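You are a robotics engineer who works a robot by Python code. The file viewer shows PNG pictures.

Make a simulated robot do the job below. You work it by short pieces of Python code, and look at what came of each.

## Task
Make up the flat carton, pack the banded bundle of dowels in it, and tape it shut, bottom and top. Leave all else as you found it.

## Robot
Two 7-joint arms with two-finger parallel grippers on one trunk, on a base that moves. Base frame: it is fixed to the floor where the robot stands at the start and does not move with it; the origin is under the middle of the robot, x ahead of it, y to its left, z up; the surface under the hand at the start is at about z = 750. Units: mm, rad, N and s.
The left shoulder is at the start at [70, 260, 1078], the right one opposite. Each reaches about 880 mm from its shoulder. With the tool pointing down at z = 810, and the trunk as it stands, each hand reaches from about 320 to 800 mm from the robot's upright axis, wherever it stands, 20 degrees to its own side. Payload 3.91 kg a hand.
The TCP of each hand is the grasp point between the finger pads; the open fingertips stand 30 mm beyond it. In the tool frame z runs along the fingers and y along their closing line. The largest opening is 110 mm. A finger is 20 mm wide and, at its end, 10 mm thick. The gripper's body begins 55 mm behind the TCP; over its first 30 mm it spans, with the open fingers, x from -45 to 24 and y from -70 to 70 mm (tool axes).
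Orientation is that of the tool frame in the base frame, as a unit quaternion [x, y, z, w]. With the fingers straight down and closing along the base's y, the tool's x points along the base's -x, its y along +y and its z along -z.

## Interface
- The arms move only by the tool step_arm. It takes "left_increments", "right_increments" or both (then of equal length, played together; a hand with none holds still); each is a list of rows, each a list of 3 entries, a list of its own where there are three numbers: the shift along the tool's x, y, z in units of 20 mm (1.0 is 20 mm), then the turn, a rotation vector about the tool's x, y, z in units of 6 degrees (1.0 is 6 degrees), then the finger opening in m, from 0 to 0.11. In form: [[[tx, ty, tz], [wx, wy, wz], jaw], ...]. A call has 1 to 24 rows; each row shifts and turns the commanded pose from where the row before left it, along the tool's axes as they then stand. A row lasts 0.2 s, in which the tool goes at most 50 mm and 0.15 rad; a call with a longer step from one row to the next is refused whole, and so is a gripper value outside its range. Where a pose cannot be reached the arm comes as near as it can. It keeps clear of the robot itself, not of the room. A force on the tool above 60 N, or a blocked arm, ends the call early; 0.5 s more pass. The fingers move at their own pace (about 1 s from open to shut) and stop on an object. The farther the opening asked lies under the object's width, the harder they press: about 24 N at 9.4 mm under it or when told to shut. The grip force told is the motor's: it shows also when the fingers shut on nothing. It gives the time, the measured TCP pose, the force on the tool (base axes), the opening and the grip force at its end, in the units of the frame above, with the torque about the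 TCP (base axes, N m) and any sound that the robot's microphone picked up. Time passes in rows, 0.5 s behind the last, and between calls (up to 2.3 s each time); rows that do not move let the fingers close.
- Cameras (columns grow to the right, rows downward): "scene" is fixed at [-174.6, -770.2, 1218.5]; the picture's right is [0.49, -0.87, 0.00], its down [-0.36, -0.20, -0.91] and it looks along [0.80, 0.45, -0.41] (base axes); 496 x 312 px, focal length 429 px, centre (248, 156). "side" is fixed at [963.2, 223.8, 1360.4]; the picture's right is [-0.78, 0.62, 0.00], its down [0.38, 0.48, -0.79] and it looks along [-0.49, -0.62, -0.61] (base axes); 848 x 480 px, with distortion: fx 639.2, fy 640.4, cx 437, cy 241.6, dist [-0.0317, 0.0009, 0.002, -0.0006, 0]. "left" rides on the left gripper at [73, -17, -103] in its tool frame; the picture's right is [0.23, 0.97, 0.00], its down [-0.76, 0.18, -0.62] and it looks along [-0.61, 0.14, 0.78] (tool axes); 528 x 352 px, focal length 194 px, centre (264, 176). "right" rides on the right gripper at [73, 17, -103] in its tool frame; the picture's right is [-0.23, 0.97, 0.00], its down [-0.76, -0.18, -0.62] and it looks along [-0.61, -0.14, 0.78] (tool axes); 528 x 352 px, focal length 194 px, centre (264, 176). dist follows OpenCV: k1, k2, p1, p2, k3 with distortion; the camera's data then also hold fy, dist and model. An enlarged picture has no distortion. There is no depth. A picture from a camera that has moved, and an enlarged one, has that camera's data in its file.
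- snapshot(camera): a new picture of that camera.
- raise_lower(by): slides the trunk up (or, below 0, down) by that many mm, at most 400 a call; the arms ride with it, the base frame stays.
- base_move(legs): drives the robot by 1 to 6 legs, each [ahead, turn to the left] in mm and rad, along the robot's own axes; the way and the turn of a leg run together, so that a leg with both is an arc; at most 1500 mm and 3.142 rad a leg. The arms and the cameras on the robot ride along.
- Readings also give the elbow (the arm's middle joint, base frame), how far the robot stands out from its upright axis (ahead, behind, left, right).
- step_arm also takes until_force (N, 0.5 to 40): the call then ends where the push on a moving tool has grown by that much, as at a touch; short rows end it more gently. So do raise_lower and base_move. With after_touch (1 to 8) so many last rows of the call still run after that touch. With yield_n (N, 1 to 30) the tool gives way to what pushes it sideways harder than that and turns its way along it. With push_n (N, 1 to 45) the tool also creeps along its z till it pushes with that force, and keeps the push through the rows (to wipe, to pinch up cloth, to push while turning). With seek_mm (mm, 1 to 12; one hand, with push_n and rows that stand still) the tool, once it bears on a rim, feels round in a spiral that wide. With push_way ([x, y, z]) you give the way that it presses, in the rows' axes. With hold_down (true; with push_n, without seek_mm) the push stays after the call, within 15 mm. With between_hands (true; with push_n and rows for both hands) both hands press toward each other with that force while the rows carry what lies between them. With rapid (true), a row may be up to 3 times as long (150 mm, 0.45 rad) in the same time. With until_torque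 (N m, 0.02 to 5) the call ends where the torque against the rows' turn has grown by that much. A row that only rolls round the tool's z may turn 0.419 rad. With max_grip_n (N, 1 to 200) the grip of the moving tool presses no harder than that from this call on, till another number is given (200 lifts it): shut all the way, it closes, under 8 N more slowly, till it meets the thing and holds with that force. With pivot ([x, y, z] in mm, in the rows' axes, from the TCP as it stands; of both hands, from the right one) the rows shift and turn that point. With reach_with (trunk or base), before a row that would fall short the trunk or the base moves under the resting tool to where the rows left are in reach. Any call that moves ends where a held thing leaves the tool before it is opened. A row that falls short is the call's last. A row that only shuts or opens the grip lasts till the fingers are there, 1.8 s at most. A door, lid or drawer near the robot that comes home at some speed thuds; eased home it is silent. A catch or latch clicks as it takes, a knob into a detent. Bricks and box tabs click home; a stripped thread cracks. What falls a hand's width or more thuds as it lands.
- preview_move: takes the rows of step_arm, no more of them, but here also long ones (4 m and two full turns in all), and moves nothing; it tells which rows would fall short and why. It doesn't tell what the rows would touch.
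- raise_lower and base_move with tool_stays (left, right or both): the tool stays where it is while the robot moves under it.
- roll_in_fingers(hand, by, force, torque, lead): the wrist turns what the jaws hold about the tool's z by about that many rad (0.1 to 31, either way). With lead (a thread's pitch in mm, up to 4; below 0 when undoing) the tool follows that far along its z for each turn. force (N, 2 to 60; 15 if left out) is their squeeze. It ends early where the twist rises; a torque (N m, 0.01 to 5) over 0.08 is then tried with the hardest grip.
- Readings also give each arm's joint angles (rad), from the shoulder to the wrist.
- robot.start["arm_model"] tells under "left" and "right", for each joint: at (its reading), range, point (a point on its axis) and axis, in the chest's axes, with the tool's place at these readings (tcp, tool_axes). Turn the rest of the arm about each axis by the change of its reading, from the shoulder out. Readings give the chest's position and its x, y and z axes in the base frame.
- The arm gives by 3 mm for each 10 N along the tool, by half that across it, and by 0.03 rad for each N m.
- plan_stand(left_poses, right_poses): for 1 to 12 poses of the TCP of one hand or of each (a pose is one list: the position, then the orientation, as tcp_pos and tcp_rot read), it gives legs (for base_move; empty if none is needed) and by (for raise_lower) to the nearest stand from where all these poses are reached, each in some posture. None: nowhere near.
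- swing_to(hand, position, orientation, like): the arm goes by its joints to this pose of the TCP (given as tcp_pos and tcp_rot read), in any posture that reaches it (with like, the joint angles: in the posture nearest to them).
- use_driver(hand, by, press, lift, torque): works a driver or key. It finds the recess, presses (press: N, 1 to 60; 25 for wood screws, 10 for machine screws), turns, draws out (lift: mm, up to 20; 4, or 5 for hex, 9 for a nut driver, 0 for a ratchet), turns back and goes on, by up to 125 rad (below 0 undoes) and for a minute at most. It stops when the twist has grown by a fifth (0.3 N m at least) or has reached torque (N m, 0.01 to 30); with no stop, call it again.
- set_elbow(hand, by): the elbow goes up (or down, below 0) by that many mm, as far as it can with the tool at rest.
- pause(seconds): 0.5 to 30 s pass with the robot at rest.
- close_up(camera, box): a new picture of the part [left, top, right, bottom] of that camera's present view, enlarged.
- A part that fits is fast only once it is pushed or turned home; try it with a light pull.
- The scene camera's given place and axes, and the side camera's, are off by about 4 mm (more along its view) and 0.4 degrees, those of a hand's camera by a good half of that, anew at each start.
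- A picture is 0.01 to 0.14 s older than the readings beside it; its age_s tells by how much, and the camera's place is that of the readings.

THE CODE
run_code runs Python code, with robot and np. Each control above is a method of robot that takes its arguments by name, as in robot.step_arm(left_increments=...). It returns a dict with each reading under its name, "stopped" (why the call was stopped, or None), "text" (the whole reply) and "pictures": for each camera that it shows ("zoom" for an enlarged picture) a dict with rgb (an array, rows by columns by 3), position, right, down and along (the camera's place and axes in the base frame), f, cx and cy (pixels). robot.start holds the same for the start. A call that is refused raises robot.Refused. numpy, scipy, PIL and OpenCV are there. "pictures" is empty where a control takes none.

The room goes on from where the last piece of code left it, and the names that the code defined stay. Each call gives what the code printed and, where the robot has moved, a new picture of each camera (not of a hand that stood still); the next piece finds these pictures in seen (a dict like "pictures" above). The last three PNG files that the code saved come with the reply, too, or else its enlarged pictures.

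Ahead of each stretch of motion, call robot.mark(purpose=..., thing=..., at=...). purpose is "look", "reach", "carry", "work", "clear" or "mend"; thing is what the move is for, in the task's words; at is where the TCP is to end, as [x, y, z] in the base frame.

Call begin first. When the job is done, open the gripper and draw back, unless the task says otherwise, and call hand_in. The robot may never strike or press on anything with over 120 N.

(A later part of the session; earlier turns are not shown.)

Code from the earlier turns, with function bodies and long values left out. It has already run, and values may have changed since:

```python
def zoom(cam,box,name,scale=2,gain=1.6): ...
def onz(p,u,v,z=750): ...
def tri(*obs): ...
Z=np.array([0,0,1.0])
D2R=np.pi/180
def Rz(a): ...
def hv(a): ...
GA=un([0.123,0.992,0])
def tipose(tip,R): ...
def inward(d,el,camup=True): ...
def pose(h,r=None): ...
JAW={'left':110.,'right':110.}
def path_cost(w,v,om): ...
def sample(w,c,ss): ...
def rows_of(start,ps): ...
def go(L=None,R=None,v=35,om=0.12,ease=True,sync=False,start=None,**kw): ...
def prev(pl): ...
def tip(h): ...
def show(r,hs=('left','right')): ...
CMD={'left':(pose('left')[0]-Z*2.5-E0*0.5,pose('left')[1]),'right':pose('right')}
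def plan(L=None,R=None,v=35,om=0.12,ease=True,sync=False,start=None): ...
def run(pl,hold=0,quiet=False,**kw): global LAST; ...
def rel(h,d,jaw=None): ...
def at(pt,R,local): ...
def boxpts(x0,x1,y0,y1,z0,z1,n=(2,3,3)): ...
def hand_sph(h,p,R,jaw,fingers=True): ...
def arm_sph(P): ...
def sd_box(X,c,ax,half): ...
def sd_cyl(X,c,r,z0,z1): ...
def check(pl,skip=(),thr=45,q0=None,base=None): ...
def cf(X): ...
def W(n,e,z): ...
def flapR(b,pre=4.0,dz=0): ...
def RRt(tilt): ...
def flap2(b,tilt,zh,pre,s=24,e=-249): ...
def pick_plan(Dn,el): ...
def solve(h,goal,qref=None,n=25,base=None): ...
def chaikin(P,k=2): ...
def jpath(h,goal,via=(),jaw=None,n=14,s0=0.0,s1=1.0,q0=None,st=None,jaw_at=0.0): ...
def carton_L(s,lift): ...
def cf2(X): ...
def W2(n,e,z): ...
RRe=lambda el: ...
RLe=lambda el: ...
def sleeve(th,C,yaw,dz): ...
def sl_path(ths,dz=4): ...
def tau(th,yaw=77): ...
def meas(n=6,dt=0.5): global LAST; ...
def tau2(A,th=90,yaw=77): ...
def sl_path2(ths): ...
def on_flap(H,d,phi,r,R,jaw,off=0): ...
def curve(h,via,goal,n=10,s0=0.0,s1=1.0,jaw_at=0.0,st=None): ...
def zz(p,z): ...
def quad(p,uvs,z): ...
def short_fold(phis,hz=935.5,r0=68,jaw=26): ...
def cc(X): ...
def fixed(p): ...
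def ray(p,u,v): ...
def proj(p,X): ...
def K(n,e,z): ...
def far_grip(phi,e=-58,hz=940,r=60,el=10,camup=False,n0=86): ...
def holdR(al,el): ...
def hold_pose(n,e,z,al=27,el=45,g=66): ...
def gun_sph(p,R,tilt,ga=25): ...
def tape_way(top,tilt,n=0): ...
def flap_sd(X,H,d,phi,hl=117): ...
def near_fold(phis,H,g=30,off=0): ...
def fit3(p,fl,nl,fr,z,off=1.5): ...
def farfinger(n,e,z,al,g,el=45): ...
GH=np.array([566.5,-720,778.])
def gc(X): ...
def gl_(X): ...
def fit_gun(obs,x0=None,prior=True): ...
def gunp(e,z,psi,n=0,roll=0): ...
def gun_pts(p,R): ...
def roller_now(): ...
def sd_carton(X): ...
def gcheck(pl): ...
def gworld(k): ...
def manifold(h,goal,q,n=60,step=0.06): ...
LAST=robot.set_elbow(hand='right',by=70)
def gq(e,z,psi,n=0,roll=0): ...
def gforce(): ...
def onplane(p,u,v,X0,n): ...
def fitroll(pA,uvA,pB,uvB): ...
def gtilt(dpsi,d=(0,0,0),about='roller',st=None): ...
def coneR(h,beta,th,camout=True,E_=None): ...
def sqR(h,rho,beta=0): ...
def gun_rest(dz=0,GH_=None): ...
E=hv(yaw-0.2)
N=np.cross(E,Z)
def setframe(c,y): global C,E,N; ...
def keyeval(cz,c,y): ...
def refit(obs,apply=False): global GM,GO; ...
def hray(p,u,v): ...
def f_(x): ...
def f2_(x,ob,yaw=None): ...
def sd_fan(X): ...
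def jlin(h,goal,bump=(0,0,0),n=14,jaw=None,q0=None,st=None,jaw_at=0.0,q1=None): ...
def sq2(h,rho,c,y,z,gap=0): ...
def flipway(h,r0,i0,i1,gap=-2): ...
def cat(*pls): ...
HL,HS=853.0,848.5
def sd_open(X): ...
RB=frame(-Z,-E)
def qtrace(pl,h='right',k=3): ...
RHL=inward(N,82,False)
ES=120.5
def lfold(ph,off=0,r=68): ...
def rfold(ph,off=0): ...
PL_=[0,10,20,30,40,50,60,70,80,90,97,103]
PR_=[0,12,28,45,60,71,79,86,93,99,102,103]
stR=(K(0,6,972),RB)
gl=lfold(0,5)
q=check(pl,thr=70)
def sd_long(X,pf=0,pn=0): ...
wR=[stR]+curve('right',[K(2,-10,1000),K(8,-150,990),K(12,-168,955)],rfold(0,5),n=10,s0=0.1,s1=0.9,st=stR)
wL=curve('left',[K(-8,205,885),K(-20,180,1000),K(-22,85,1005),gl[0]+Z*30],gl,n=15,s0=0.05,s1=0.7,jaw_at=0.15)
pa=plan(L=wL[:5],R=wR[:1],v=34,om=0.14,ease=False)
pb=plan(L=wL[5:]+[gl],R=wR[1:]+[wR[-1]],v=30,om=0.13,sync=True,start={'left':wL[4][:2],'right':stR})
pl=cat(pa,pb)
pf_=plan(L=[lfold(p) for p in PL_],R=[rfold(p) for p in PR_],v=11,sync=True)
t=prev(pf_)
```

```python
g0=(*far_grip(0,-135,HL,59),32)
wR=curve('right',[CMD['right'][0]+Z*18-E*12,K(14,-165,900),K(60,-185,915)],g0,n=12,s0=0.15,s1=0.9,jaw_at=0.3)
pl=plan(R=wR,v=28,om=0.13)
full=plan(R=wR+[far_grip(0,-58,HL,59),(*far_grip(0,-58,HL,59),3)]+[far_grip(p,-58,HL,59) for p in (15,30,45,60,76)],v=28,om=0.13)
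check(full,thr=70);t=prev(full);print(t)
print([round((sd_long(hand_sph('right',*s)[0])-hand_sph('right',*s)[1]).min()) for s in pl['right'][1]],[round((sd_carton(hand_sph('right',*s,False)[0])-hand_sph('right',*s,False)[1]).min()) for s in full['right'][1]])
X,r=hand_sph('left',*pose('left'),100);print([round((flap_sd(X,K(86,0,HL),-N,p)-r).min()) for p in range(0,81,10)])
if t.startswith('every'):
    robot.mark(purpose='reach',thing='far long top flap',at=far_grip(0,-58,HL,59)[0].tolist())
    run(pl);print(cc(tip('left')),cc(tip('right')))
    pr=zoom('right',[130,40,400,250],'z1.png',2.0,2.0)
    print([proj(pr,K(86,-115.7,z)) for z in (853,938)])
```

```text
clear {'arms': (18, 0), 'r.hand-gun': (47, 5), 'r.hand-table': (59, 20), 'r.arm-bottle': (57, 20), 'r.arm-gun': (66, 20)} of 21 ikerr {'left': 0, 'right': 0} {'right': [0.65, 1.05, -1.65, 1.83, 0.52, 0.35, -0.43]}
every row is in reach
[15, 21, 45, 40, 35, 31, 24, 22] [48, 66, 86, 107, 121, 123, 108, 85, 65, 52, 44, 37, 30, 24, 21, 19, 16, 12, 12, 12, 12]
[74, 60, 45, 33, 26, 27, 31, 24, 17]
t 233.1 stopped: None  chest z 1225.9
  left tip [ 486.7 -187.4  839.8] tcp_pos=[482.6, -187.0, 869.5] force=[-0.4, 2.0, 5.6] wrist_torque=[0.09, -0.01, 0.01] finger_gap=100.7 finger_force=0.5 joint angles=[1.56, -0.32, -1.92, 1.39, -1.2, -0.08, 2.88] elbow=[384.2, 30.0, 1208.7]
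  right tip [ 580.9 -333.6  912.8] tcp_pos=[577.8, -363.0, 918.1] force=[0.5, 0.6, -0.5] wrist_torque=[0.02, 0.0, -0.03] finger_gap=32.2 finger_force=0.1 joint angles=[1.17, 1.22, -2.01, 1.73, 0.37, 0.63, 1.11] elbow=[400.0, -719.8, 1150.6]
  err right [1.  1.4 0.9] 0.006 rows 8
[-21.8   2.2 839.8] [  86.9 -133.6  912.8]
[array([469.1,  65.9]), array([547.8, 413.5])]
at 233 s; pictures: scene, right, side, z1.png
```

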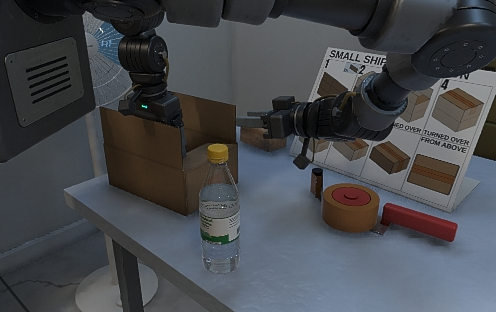

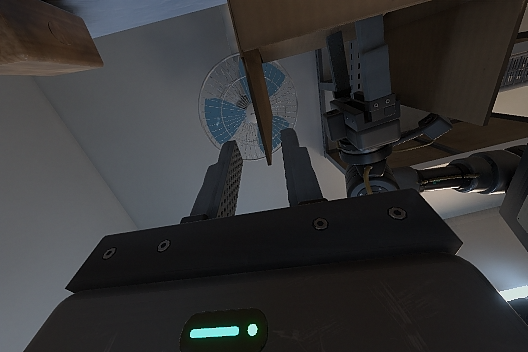

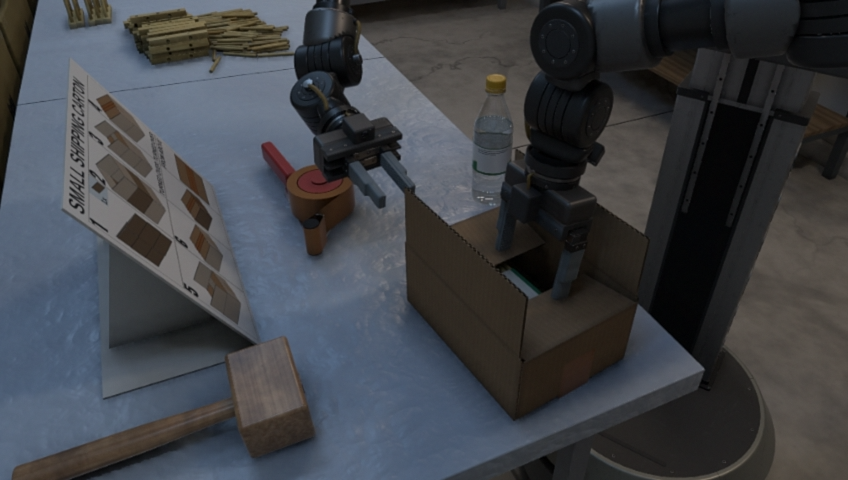

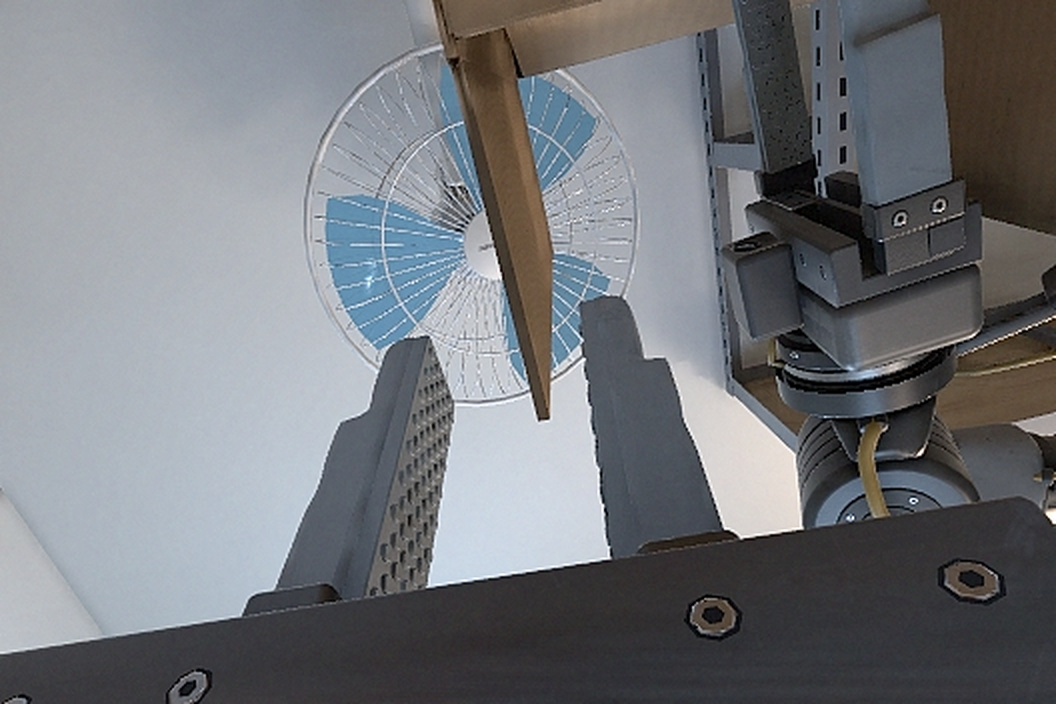

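```python
def fg(phi,e=-58): return far_grip(phi,e,853.5,59,n0=87)
CMD['right']=pose('right')
go(R=[(*fg(0),22)],v=24,quiet=True)
go(R=[(*CMD['right'],0)],quiet=True,hold=1);print(LAST['right_finger_gap'],LAST['right_force'],LAST['left_force'])
robot.mark(purpose='work',thing='fold the far long top flap down',at=fg(75)[0].tolist())
go(R=[fg(p) for p in (10,20,30,40,50,60,68,75)],v=14,om=0.11)
print(cc(tip('left')),cc(tip('right')))
ps=zoom('side',[350,40,725,450],'z1.png',1.6,2.0);pc=zoom('scene',[90,20,300,225],'z2.png',2.4)
```

```text
err right [-1.9 -0.6  1.9] 0.002 rows 5
  err right [-1.8 -0.7  2. ] 0.002 rows 2
3.0 [0.9, -0.4, 0.5] [-0.6, 2.4, 5.7]
t 238.5 stopped: None  chest z 1226.0
  left tip [ 486.6 -187.5  839.7] tcp_pos=[482.5, -187.1, 869.4] force=[0.7, 1.4, 4.9] wrist_torque=[0.09, 0.03, -0.03] finger_gap=100.6 finger_force=0.4 joint angles=[1.56, -0.32, -1.92, 1.39, -1.2, -0.08, 2.88] elbow=[384.2, 30.0, 1208.7]
  right tip [ 529.2 -254.   869.7] tcp_pos=[521.1, -282.9, 871.1] force=[-2.5, -2.0, 0.9] wrist_torque=[-0.01, 0.22, -0.12] finger_gap=3.0 finger_force=23.3 joint angles=[0.96, 1.01, -2.12, 1.83, 0.79, 0.3, -0.32] elbow=[421.2, -672.7, 1082.8]
  err right [-2.9 -1.4  1. ] 0.01 rows 14
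[-21.9   2.1 839.7] [ 27.3 -59.7 869.7]
at 239 s; pictures: scene, right, side, z1.png, z2.png
```

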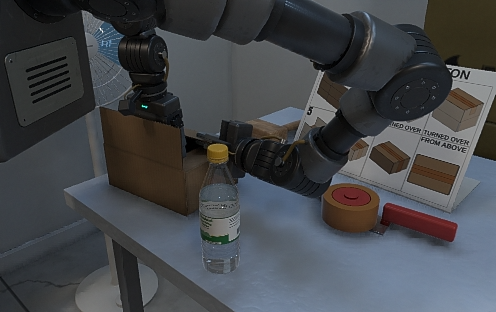

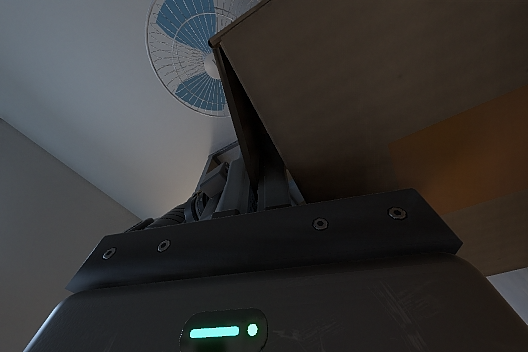

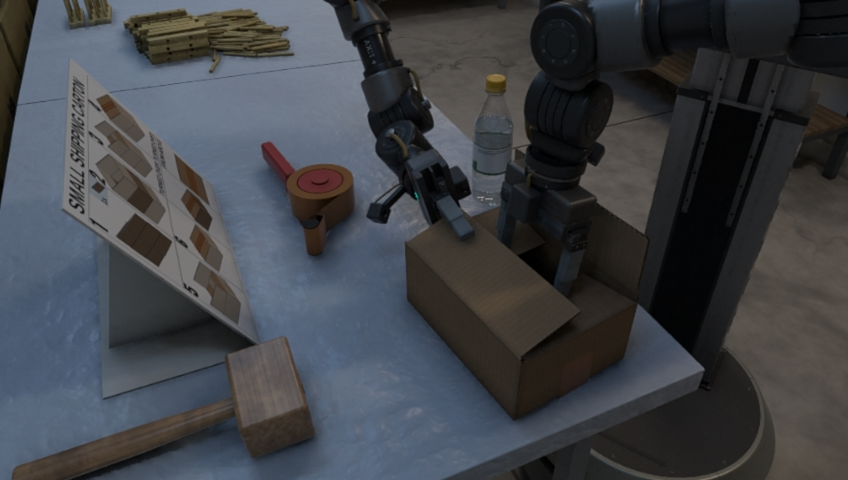

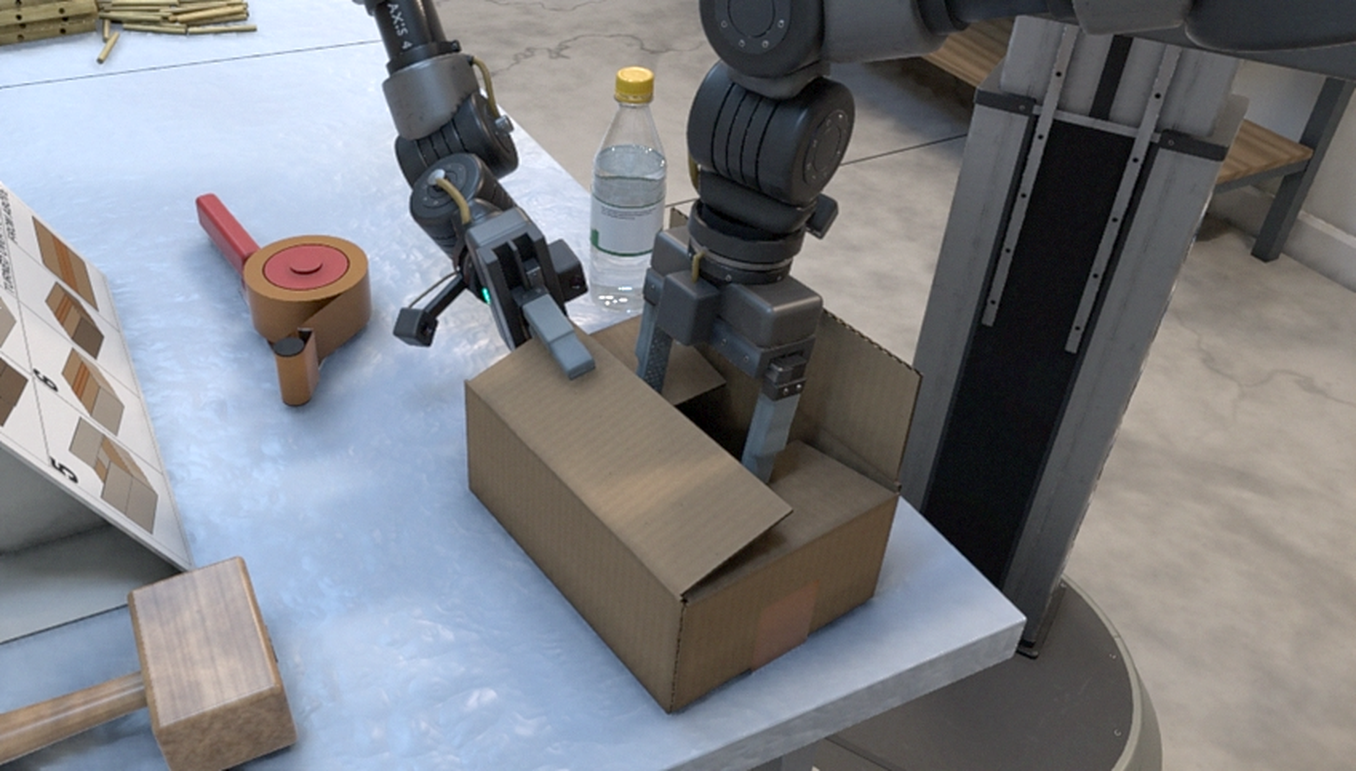

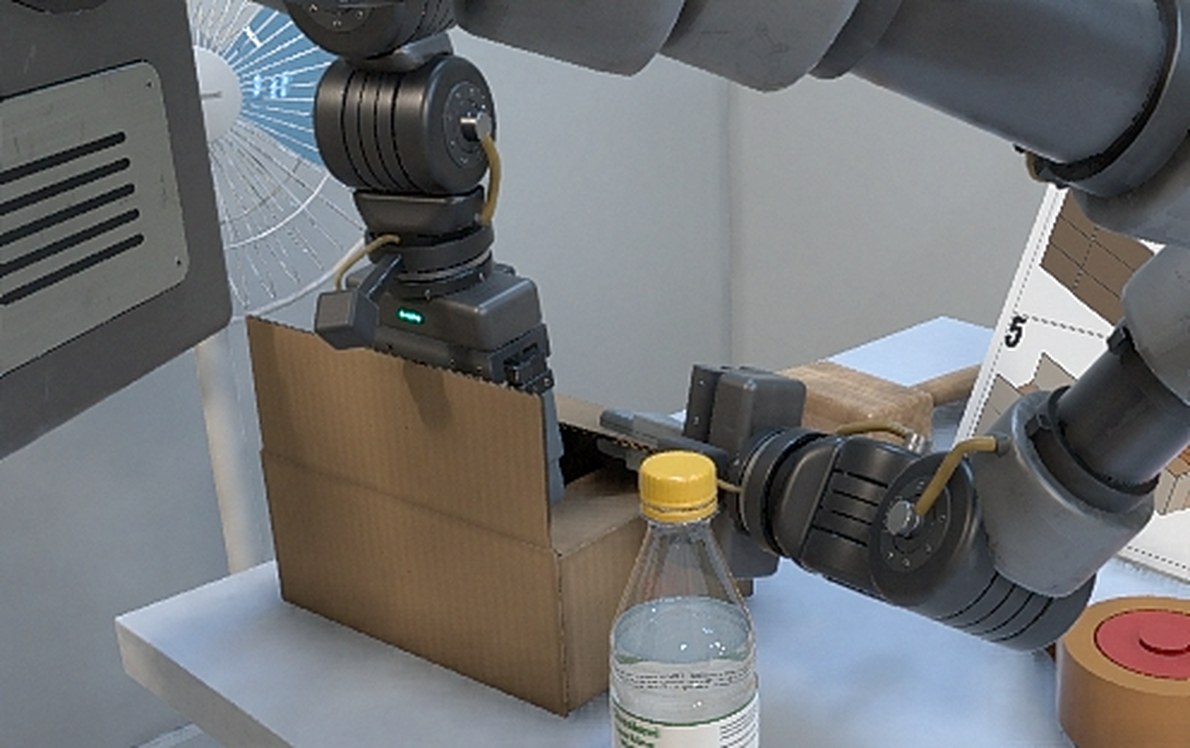

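```python
HN=K(-86,-35,HL);GJ=60
def nf(ph,off=0): return on_flap(HN,N,ph,np.interp(ph,[0,45,68],[64,68,72]),holdR(0,np.interp(ph,[0,68],[58,50])),GJ,off)
def nearfinger(n,e,z,al,el=45,g=GJ): return (*at(K(n,e,z),holdR(al,el),[10,-(g/2+4),30]),g)
p68,R68,_=nf(68);PIV=cc(p68+R68@[10,-(GJ/2+4),30]);print(PIV)
pL,RL=CMD['left'];stL=(pL-RL[:,2]*100,RL)
wL=[stL]+curve('left',[K(-45,-5,1003),K(-120,-30,1000),K(-135,-35,965)],nf(0,5),n=10,s0=0.1,s1=0.9,st=stL)
pl=plan(L=wL,v=28,om=0.13)
wF=[nf(p) for p in (0,10,20,30,40,50,60,68)]+[nearfinger(PIV[0]+3*s,PIV[1],PIV[2]+1.5*min(1,2*s),35*s,50-5*s) for s in (.25,.5,.75,1)]
full=plan(L=wL+wF,v=28,om=0.13);check(full,thr=70);t=prev(full);print(t);qtrace(full,'left',2)
print([round((sd_long(hand_sph('left',*s)[0],75,0)-hand_sph('left',*s)[1]).min()) for s in pl['left'][1]])
print([cc(w[0]+w[1]@[10,GJ/2+4,30]) for w in wF[-5:]]);print([round((sd_carton(hand_sph('left',*s,False)[0])-hand_sph('left',*s,False)[1]).min()) for s in wF])
```

```text
[-28.7 -69.  878.1]
clear {'arms': (33, 0)} of 19 ikerr {'left': 140, 'right': 0} {'left': [1.25, 0.02, -1.65, 1.82, -0.79, -0.78, 1.93]}
left hand would fall short: row 6, 7, 8, 9 (row 6: joint 5, 7 at its end (1 is at the shoulder); short by 27.0 mm and 0.087 rad; another posture of the arm reaches the last pose; with reach_with the robot looks for a place from which the rows are in reach)
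    0 [ 480. -185.  881.] [1.56, -0.3, -1.87, 1.42, -1.24, -0.1, 2.89] 0
    2 [ 473. -184.  936.] [1.65, -0.28, -1.77, 1.51, -1.32, -0.04, 2.95] 0
    4 [ 462. -190.  989.] [1.71, -0.27, -1.64, 1.55, -1.44, -0.02, 2.97] 11
    6 [ 414. -203. 1001.] [1.68, -0.25, -1.59, 1.68, -1.44, -0.16, 2.97] 88
    8 [ 375. -212.  971.] [1.47, -0.19, -1.58, 1.85, -1.44, -0.52, 2.97] 140
    10 [ 411. -217.  943.] [1.37, -0.21, -1.62, 1.79, -1.44, -0.73, 2.97] 103
    12 [ 457. -222.  917.] [1.31, -0.26, -1.65, 1.69, -1.44, -0.91, 2.97] 52
    14 [ 472. -222.  908.] [1.32, -0.22, -1.69, 1.78, -1.37, -0.96, 2.86] 0
    16 [ 481. -222.  908.] [1.28, -0.05, -1.66, 1.83, -0.97, -0.9, 2.24] 0
    18 [ 487. -223.  908.] [1.25, 0.02, -1.65, 1.82, -0.79, -0.78, 1.93] 0
[21, 22, 38, 39, 39, 36, 31, 33, 24, 12, 5]
[array([-28.7,  -1. , 878.1]), array([-17.6,  -1.8, 878.8]), array([ -6.8,  -4.1, 879.6]), array([  3.6,  -8. , 879.6]), array([ 13.3, -13.3, 879.6])]
[140, 135, 128, 119, 108, 97, 87, 79, 78, 77, 76, 74]
at 239 s; pictures: scene, side
```

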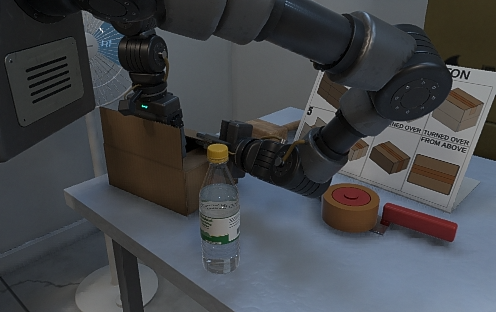

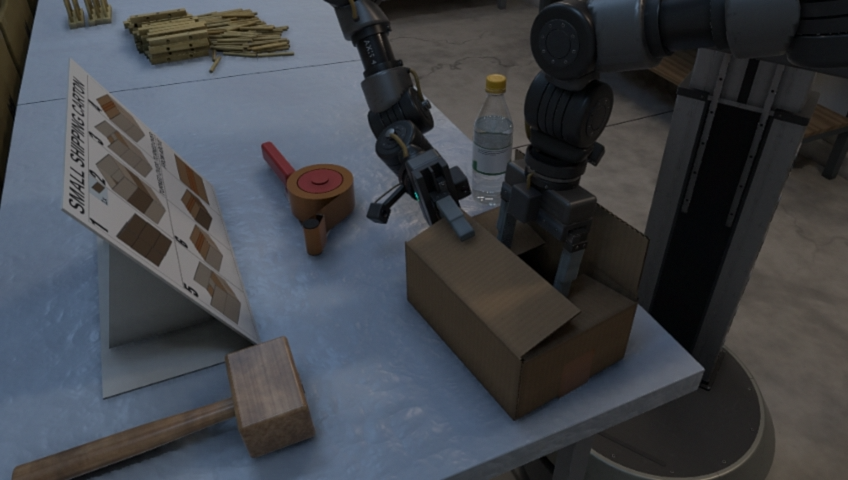

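```python
HN=K(-86,-66,HL)
def nf(ph,off=0): return on_flap(HN,N,ph,np.interp(ph,[0,45,68],[64,68,74]),holdR(np.interp(ph,[0,68],[50,36]),np.interp(ph,[0,68],[52,47])),14,off)
p68,R68,_=nf(68);PIV=cc(p68+R68@[10,-(7+4),30]);print(PIV,cc(p68+R68@[10,16,30]))
stL=(pL-RL[:,2]*98,RL)
wL=[stL]+curve('left',[K(-45,-5,998),K(-112,-45,1000),K(-130,-55,965)],nf(0,5),n=10,s0=0.05,s1=0.8,st=stL)
pl=plan(L=wL,v=28,om=0.13)
wF=[nf(p) for p in (0,10,20,30,40,50,60,68)]+[nearfinger(PIV[0]+4,PIV[1],PIV[2]+1.5,36,46,60)]
full=plan(L=wL+wF,v=28,om=0.13);check(full,thr=70);t=prev(full);print(t);qtrace(full,'left',2)
print([round((sd_long(hand_sph('left',*s)[0],75,0)-hand_sph('left',*s)[1]).min()) for s in pl['left'][1]],[round((sd_long(hand_sph('left',s[0],s[1],100)[0],75,0)-hand_sph('left',*s)[1]).min()) for s in pl['left'][1]])
print([cc(w[0]+w[1]@[10,60/2+4,30]) for w in wF[-1:]]);print([round((sd_carton(hand_sph('left',*s,False)[0])-hand_sph('left',*s,False)[1]).min()) for s in wF])
```

```text
[-33.3 -70.6 882.6] [-17.4 -48.8 882.6]
clear {'arms': (29, 17)} of 19 ikerr {'left': 0, 'right': 0} {'left': [1.31, 0.0, -1.7, 1.83, -0.79, -0.74, 1.99]}
every row is in reach
    0 [ 480. -185.  880.] [1.56, -0.31, -1.87, 1.41, -1.24, -0.1, 2.89] 0
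    2 [ 473. -184.  933.] [1.65, -0.28, -1.78, 1.51, -1.32, -0.05, 2.95] 0
    4 [ 465. -189.  982.] [1.74, -0.25, -1.7, 1.63, -1.34, -0.03, 2.96] 0
    6 [ 444. -201.  997.] [1.77, -0.2, -1.69, 1.83, -1.24, -0.14, 2.9] 0
    8 [ 416. -214.  999.] [1.76, -0.16, -1.7, 2.0, -1.15, -0.29, 2.81] 0
    10 [ 390. -226.  990.] [1.7, -0.13, -1.72, 2.12, -1.06, -0.47, 2.62] 0
    12 [ 377. -232.  958.] [1.55, -0.07, -1.76, 2.15, -0.96, -0.62, 2.33] 0
    14 [ 415. -235.  942.] [1.47, -0.05, -1.74, 2.03, -0.92, -0.65, 2.22] 0
    16 [ 460. -241.  917.] [1.36, -0.06, -1.73, 1.87, -0.86, -0.75, 2.12] 0
    18 [ 484. -225.  913.] [1.31, 0.0, -1.7, 1.83, -0.79, -0.74, 1.99] 0
[21, 22, 38, 39, 37, 36, 32, 30, 28, 26, 23, 18, 8, 4] [21, 22, 38, 39, 34, 31, 31, 34, 33, 27, 19, 7, 1, -1]
[array([ 10.7, -15.6, 884.1])]
[115, 116, 115, 111, 104, 97, 88, 80, 80]
at 239 s; pictures: scene, side
```

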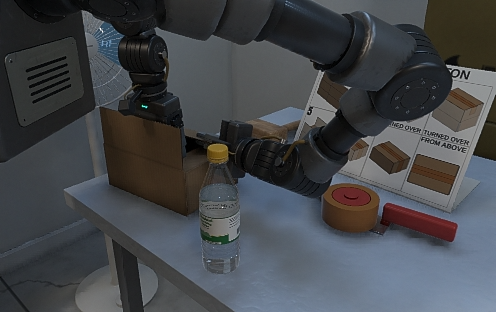

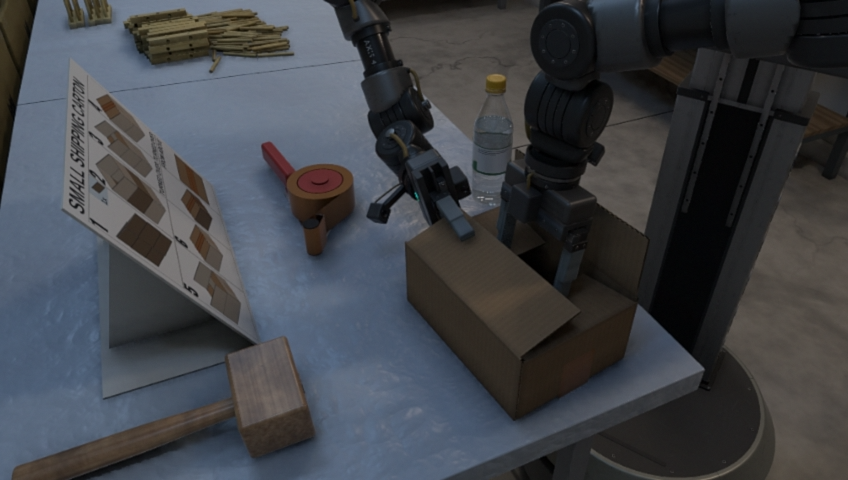

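```python
robot.mark(purpose='reach',thing='near long top flap',at=nf(0)[0].tolist())
run(pl);print(cc(tip('left')),cc(tip('right')))
pc=zoom('scene',[90,20,300,225],'z3.png',2.0)
ok=not LAST['stopped'] and np.linalg.norm(LAST['left_force'])<2 and LAST['left_finger_gap']<18
if ok:
    CMD['left']=pose('left')
    robot.mark(purpose='work',thing='fold the near long top flap down',at=nf(70)[0].tolist())
    go(L=[nf(p) for p in (0,10,20,30,40,50,60,70)],v=12);print(cc(tip('left')),cc(tip('right')))
ps=zoom('side',[370,130,700,440],'z1.png',1.6,2.0);pc=zoom('scene',[90,60,260,225],'z2.png',2.4)
```

```text
t 241.7 stopped: None  chest z 1226.3
  left tip [ 390.7 -248.4  919. ] tcp_pos=[380.4, -233.1, 942.7] force=[0.8, -0.2, 0.3] wrist_torque=[0.04, -0.01, -0.03] finger_gap=13.7 finger_force=0.0 joint angles=[1.54, -0.07, -1.81, 2.12, -0.88, -0.64, 2.26] elbow=[379.7, 123.5, 1208.4]
  right tip [ 529.5 -253.7  869.8] tcp_pos=[521.6, -282.6, 871.2] force=[-0.2, -0.4, 0.5] wrist_torque=[-0.05, 0.28, 0.12] finger_gap=3.0 finger_force=24.0 joint angles=[0.96, 1.01, -2.12, 1.83, 0.79, 0.3, -0.31] elbow=[421.2, -672.7, 1082.8]
  err left [-1.1 -2.2  2.1] 0.006 rows 14
[-111.   -68.3  919. ] [ 27.6 -59.3 869.8]
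t 244.1 stopped: None  chest z 1226.0
  left tip [ 481.  -253.3  886. ] tcp_pos=[465.9, -239.6, 908.0] force=[-6.5, 0.4, 1.8] wrist_torque=[0.02, 0.13, 0.03] finger_gap=12.7 finger_force=0.1 joint angles=[1.42, -0.07, -1.84, 1.86, -0.74, -0.73, 2.16] elbow=[376.9, 119.7, 1158.9]
  right tip [ 533.7 -254.   869.4] tcp_pos=[525.2, -282.7, 870.8] force=[6.5, 0.0, -0.2] wrist_torque=[-0.03, 0.21, -0.22] finger_gap=3.0 finger_force=24.2 joint angles=[0.95, 1.0, -2.12, 1.83, 0.79, 0.28, -0.32] elbow=[422.7, -671.8, 1081.6]
  err left [-0.7  2.2 -1.1] 0.006 rows 10
[-20.7 -63.9 886. ] [ 31.8 -59.1 869.4]
at 244 s; pictures: scene, right, left, side, z3.png, z1.png, z2.png
```

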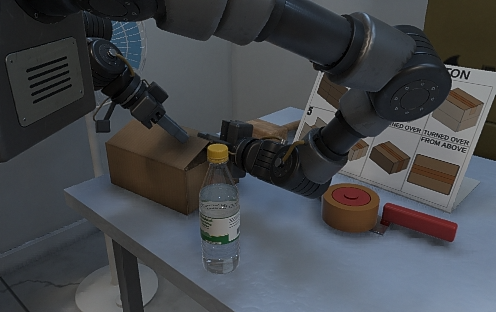

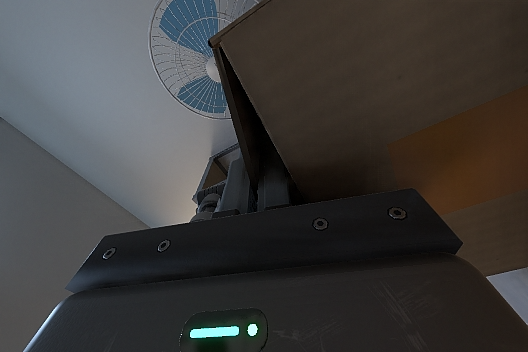

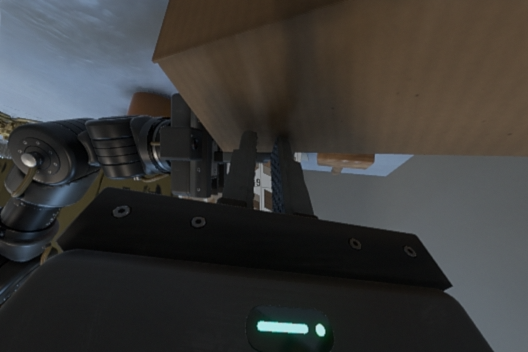

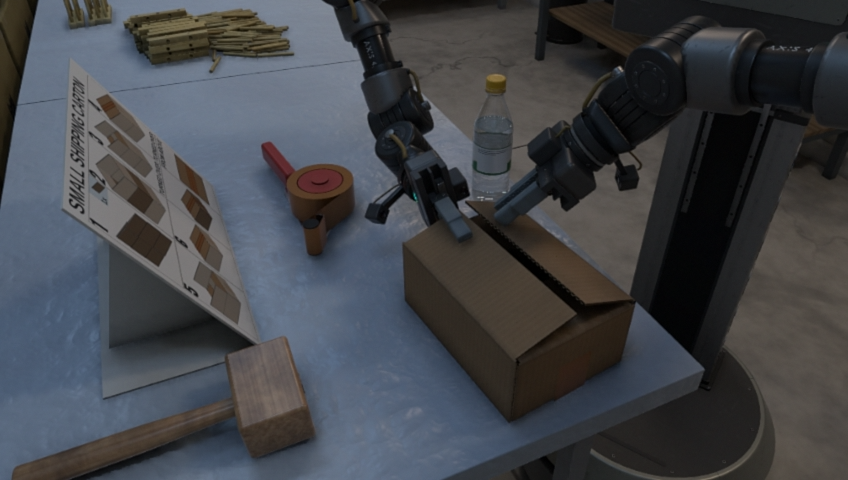

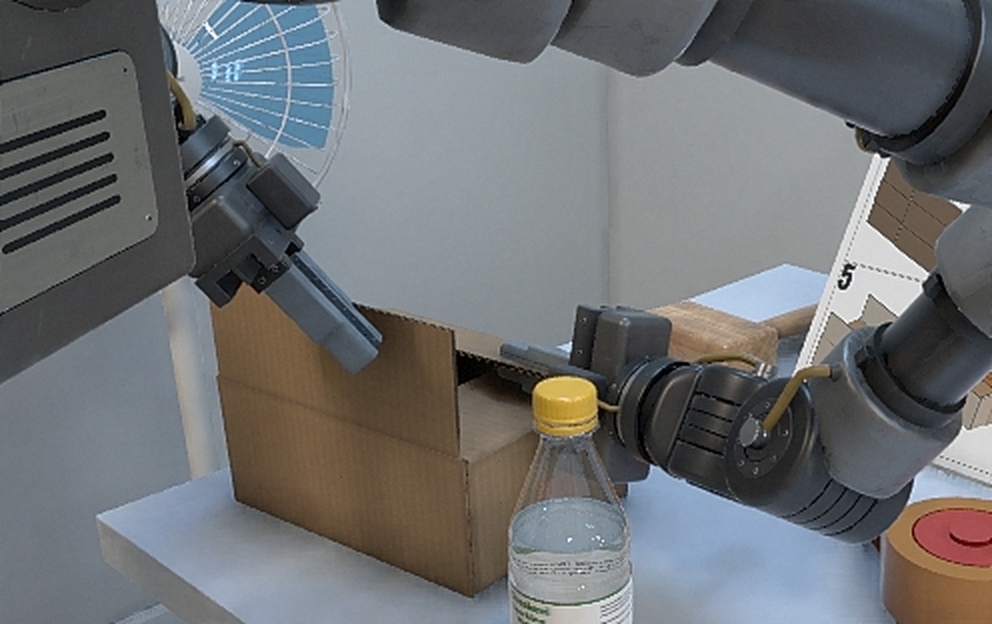

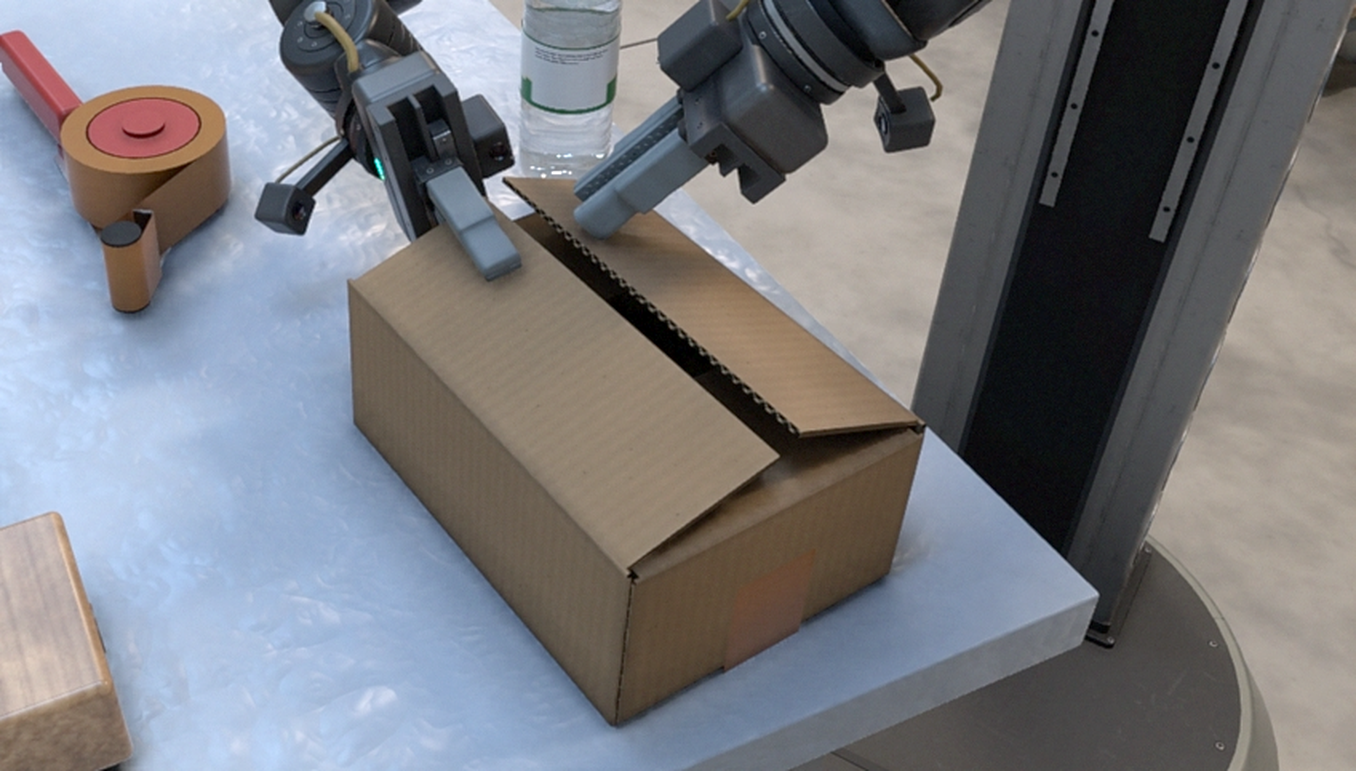

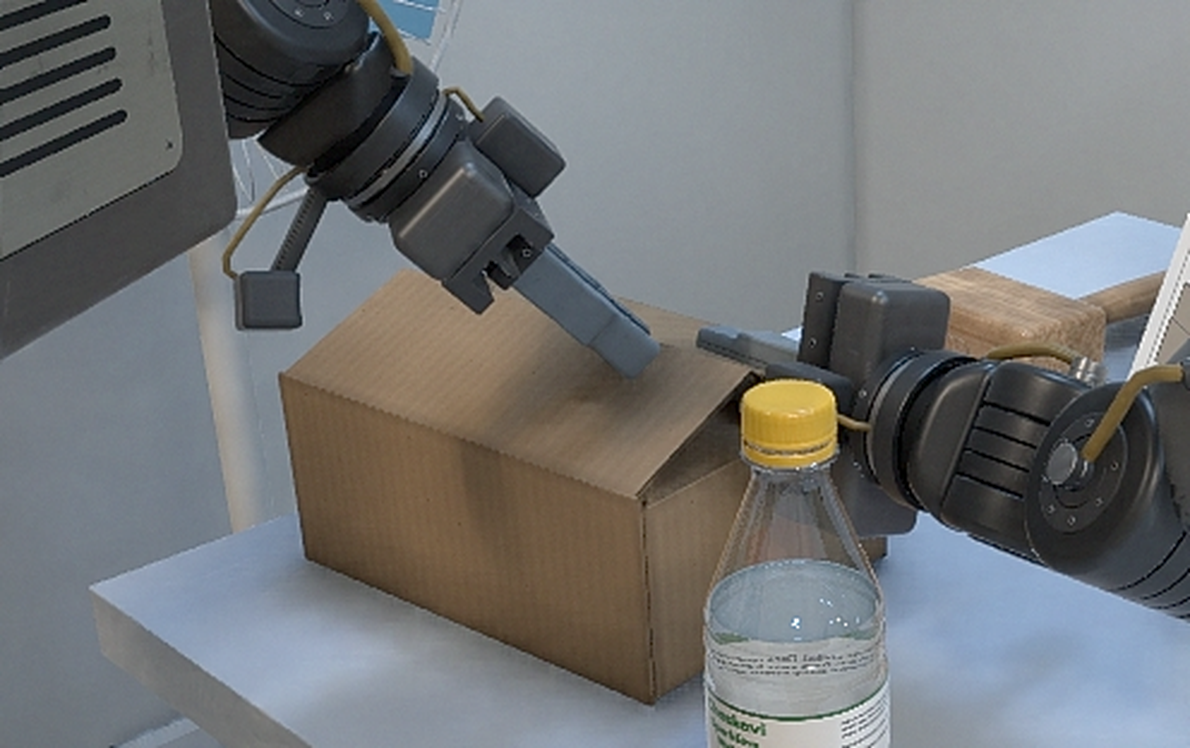

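```python
ctr,yaw=fit3(ps,(631,571),(924,425),(351,281),852)
print('near tip',cc(tri((ps,505,180),(pc,757,372))[0]),cc(tri((ps,800,435),(pc,400,272))[0]),'far tip',cc(onplane(ps,779,456,K(0,116,0),E)))
p,R=pose('left');print([cc(p+R@[10,s*10.5,30]) for s in (1,-1)])
print(cc(tri((ps,924,425),(pc,281,374))[0]),cc(onz(pc,643,497,852)))
```

```text
centre [ 512.5 -191.8    0. ] rel [4.4 0.5 0. ] yaw 83.8 theta 89.4 L 237.9 W 172.3
near tip [  -3.8 -117.   883.7] [ -2.5 118.2 883.5] far tip [  9.4 116.  875.2]
[array([-20.4, -51.2, 879.2]), array([-32.8, -68.1, 879.3])]
[-81.4 121.4 852.5] [ -80.4 -117.4  852. ]
at 244 s; pictures: none, as the robot has not moved
```

```python
setframe(ctr,83.9)
dL=CMD['left'][0]-pose('left')[0];print(dL)
robot.mark(purpose='work',thing='hold both long top flaps down',at=nearfinger(-21,-68,871,36,46,60)[0].tolist())
go(L=[nearfinger(-22,-68,881,36,46,60),nearfinger(-21,-68,871.5,36,46,60)],v=6)
p,R=pose('left');g=LAST['left_finger_gap'];print([cc(p+R@[10,s*(g/2+4),30]) for s in (1,-1)],cc(tip('right')))
ps=zoom('side',[370,130,700,440],'z1.png',1.6,2.0);pl_=zoom('left',[100,40,430,260],'z2.png',2.0,2.0)
```

```text
[ 0.7 -2.2  1.1]
t 246.2 stopped: None  chest z 1226.2
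  left tip [ 510.8 -235.7  880.6] tcp_pos=[495.3, -221.4, 902.0] force=[-2.9, -0.7, 7.4] wrist_torque=[-0.08, -0.05, -0.12] finger_gap=60.5 finger_force=2.2 joint angles=[1.41, -0.01, -1.86, 1.79, -0.61, -0.67, 2.0] elbow=[368.4, 144.6, 1156.5]
  right tip [ 531.3 -253.3  868.9] tcp_pos=[523.0, -282.1, 870.3] force=[4.5, 2.0, 0.5] wrist_torque=[-0.03, 0.04, -0.24] finger_gap=3.0 finger_force=23.7 joint angles=[0.95, 1.0, -2.12, 1.83, 0.79, 0.29, -0.32] elbow=[422.4, -671.6, 1083.0]
  err left [-1.8  1.4  2. ] 0.012 rows 9
[array([ 17.3, -12. , 873.3]), array([-23.1, -67.3, 873.9])] [ 25.2 -59.2 868.9]
at 246 s; pictures: scene, left, side, z1.png, z2.png
```

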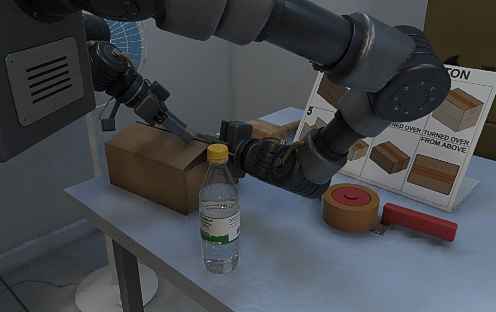

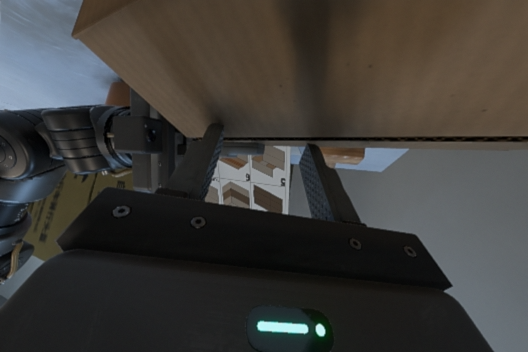

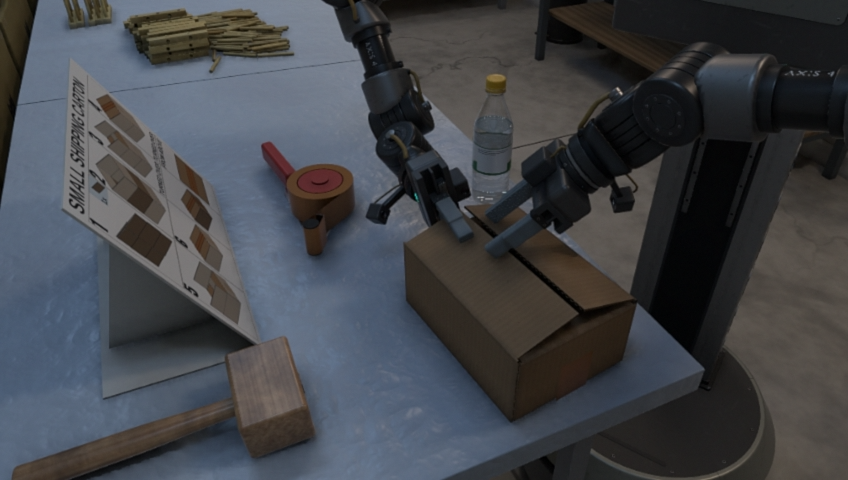

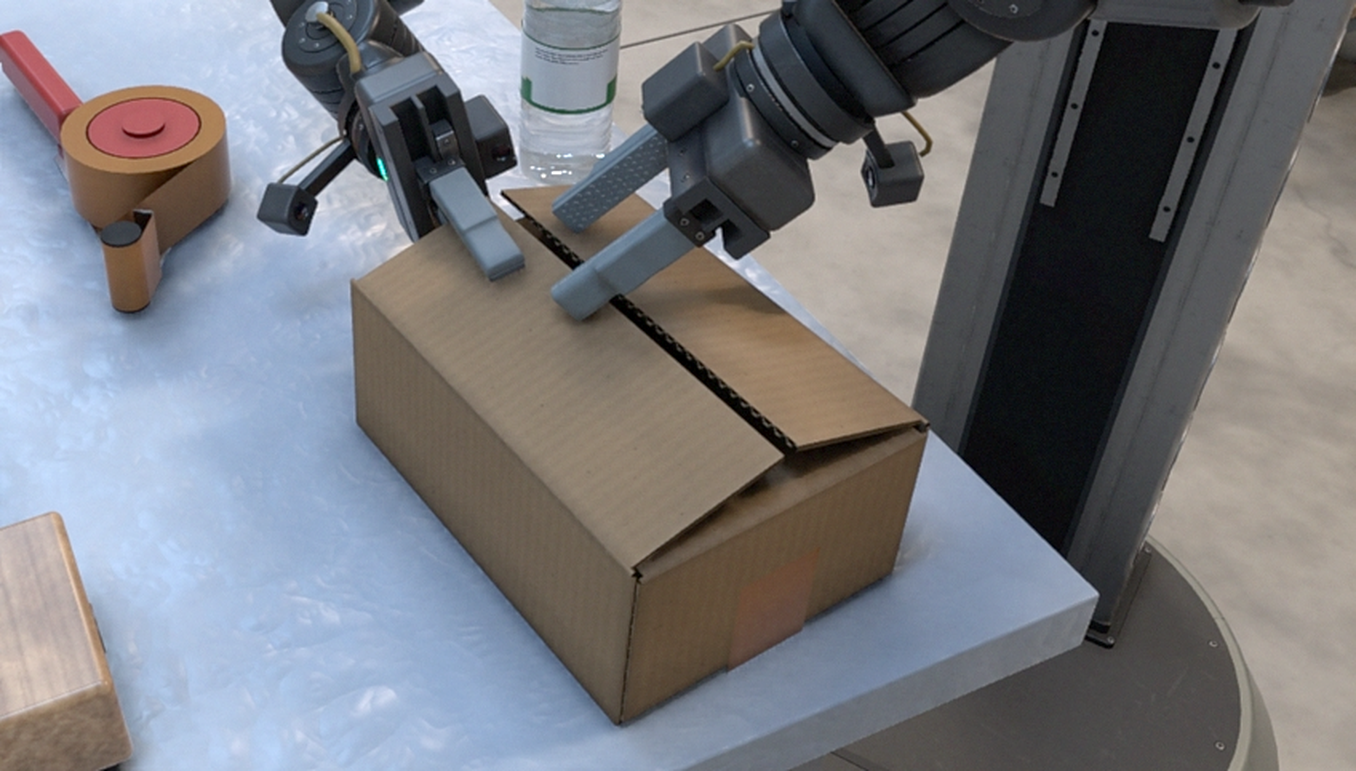

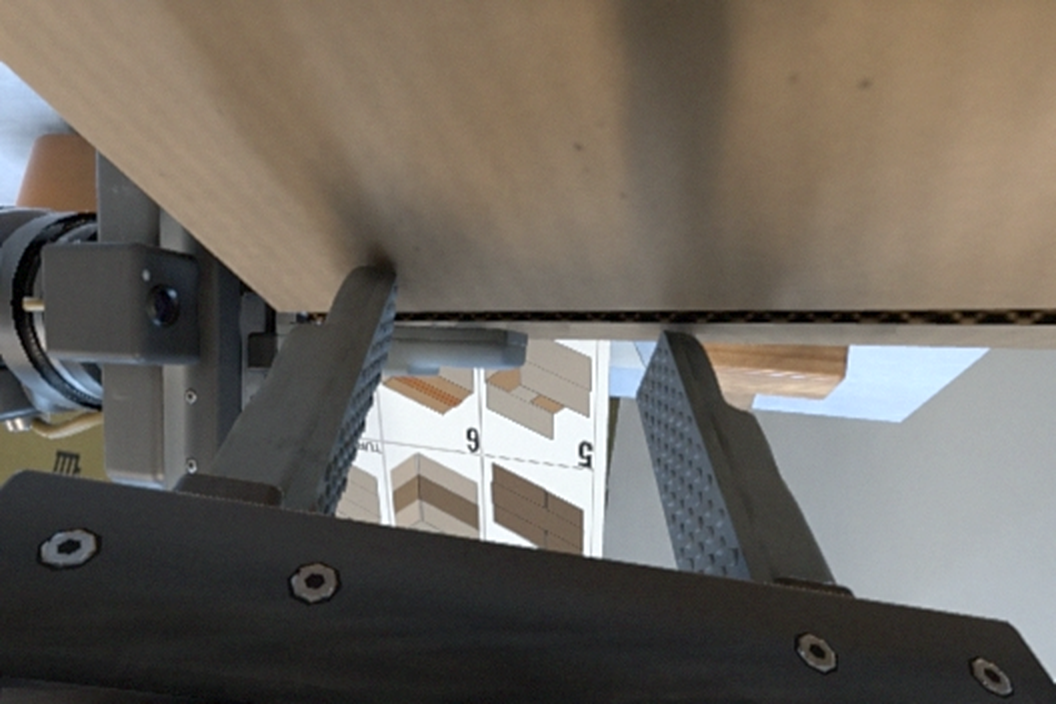

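```python
robot.mark(purpose='clear',thing='far long top flap',at=(CMD['right'][0]-E*80).tolist())
go(R=[rel('right',Z*2.5+N*1.5,11)],quiet=True,hold=1);print(LAST['right_finger_gap'],LAST['right_force'],LAST['left_force'])
go(R=[rel('right',-E*76)],v=18)
p,R=pose('left');g=LAST['left_finger_gap'];print([cc(p+R@[10,s*(g/2+4),30]) for s in (1,-1)],cc(tip('right')))
def gun_in_hand(tilt,a,c):
    t=tilt*D2R;a_=np.array([np.sin(t),0,np.cos(t)]);c_=np.array([np.cos(t),0,-np.sin(t)]);M=np.column_stack([a_,np.cross(a_,c_),c_]);return -M@np.array([a,0,c]),M
GO,GM=gun_in_hand(43.5,19.5,7.5)
GH0,GA0=GH.copy(),np.array(GA).copy()
GH=GH0+[3.0,1.2,0];GA=Rz(0.3*D2R)@np.array([GA0[0],GA0[1],0.])
wR=jpath('right',gun_rest(50),via=[[520,-430,885],[560,-660,900]],jaw=52)
pl=plan(R=wR,v=36,om=0.14);check(pl,thr=70);print(prev(pl))
```

```text
err right [-3.5 -0.5  0.9] 0.005 rows 2
10.8 [0.7, -0.1, 2.2] [-0.2, -0.8, 6.7]
t 248.6 stopped: None  chest z 1226.1
  left tip [ 510.7 -235.5  880.4] tcp_pos=[495.2, -221.4, 901.8] force=[0.0, -1.1, 6.8] wrist_torque=[-0.14, -0.05, -0.09] finger_gap=60.6 finger_force=1.6 joint angles=[1.41, -0.01, -1.86, 1.79, -0.61, -0.67, 2.0] elbow=[367.4, 143.9, 1156.4]
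  right tip [ 522.4 -328.   872.6] tcp_pos=[514.4, -356.9, 874.1] force=[0.1, 0.7, -0.5] wrist_torque=[0.0, 0.0, -0.01] finger_gap=11.0 finger_force=0.1 joint angles=[0.91, 1.15, -2.12, 1.8, 0.81, 0.46, -0.29] elbow=[389.0, -713.2, 1104.2]
  err right [-3.   0.3  1.5] 0.006 rows 6
[array([ 17.2, -11.7, 873.2]), array([-23. , -67.3, 873.5])] [  24.3 -134.4  872.6]
clear {'r.hand-table': (67, 0), 'r.arm-gun': (36, 0), 'r.hand-gun': (12, 15), 'arms': (72, 0)} of 16 ikerr {'left': 0, 'right': 0} {'right': [1.08, 1.4, -1.83, 1.04, -0.59, 1.06, -2.77]}
every row is in reach
at 249 s; pictures: scene, right, side
```

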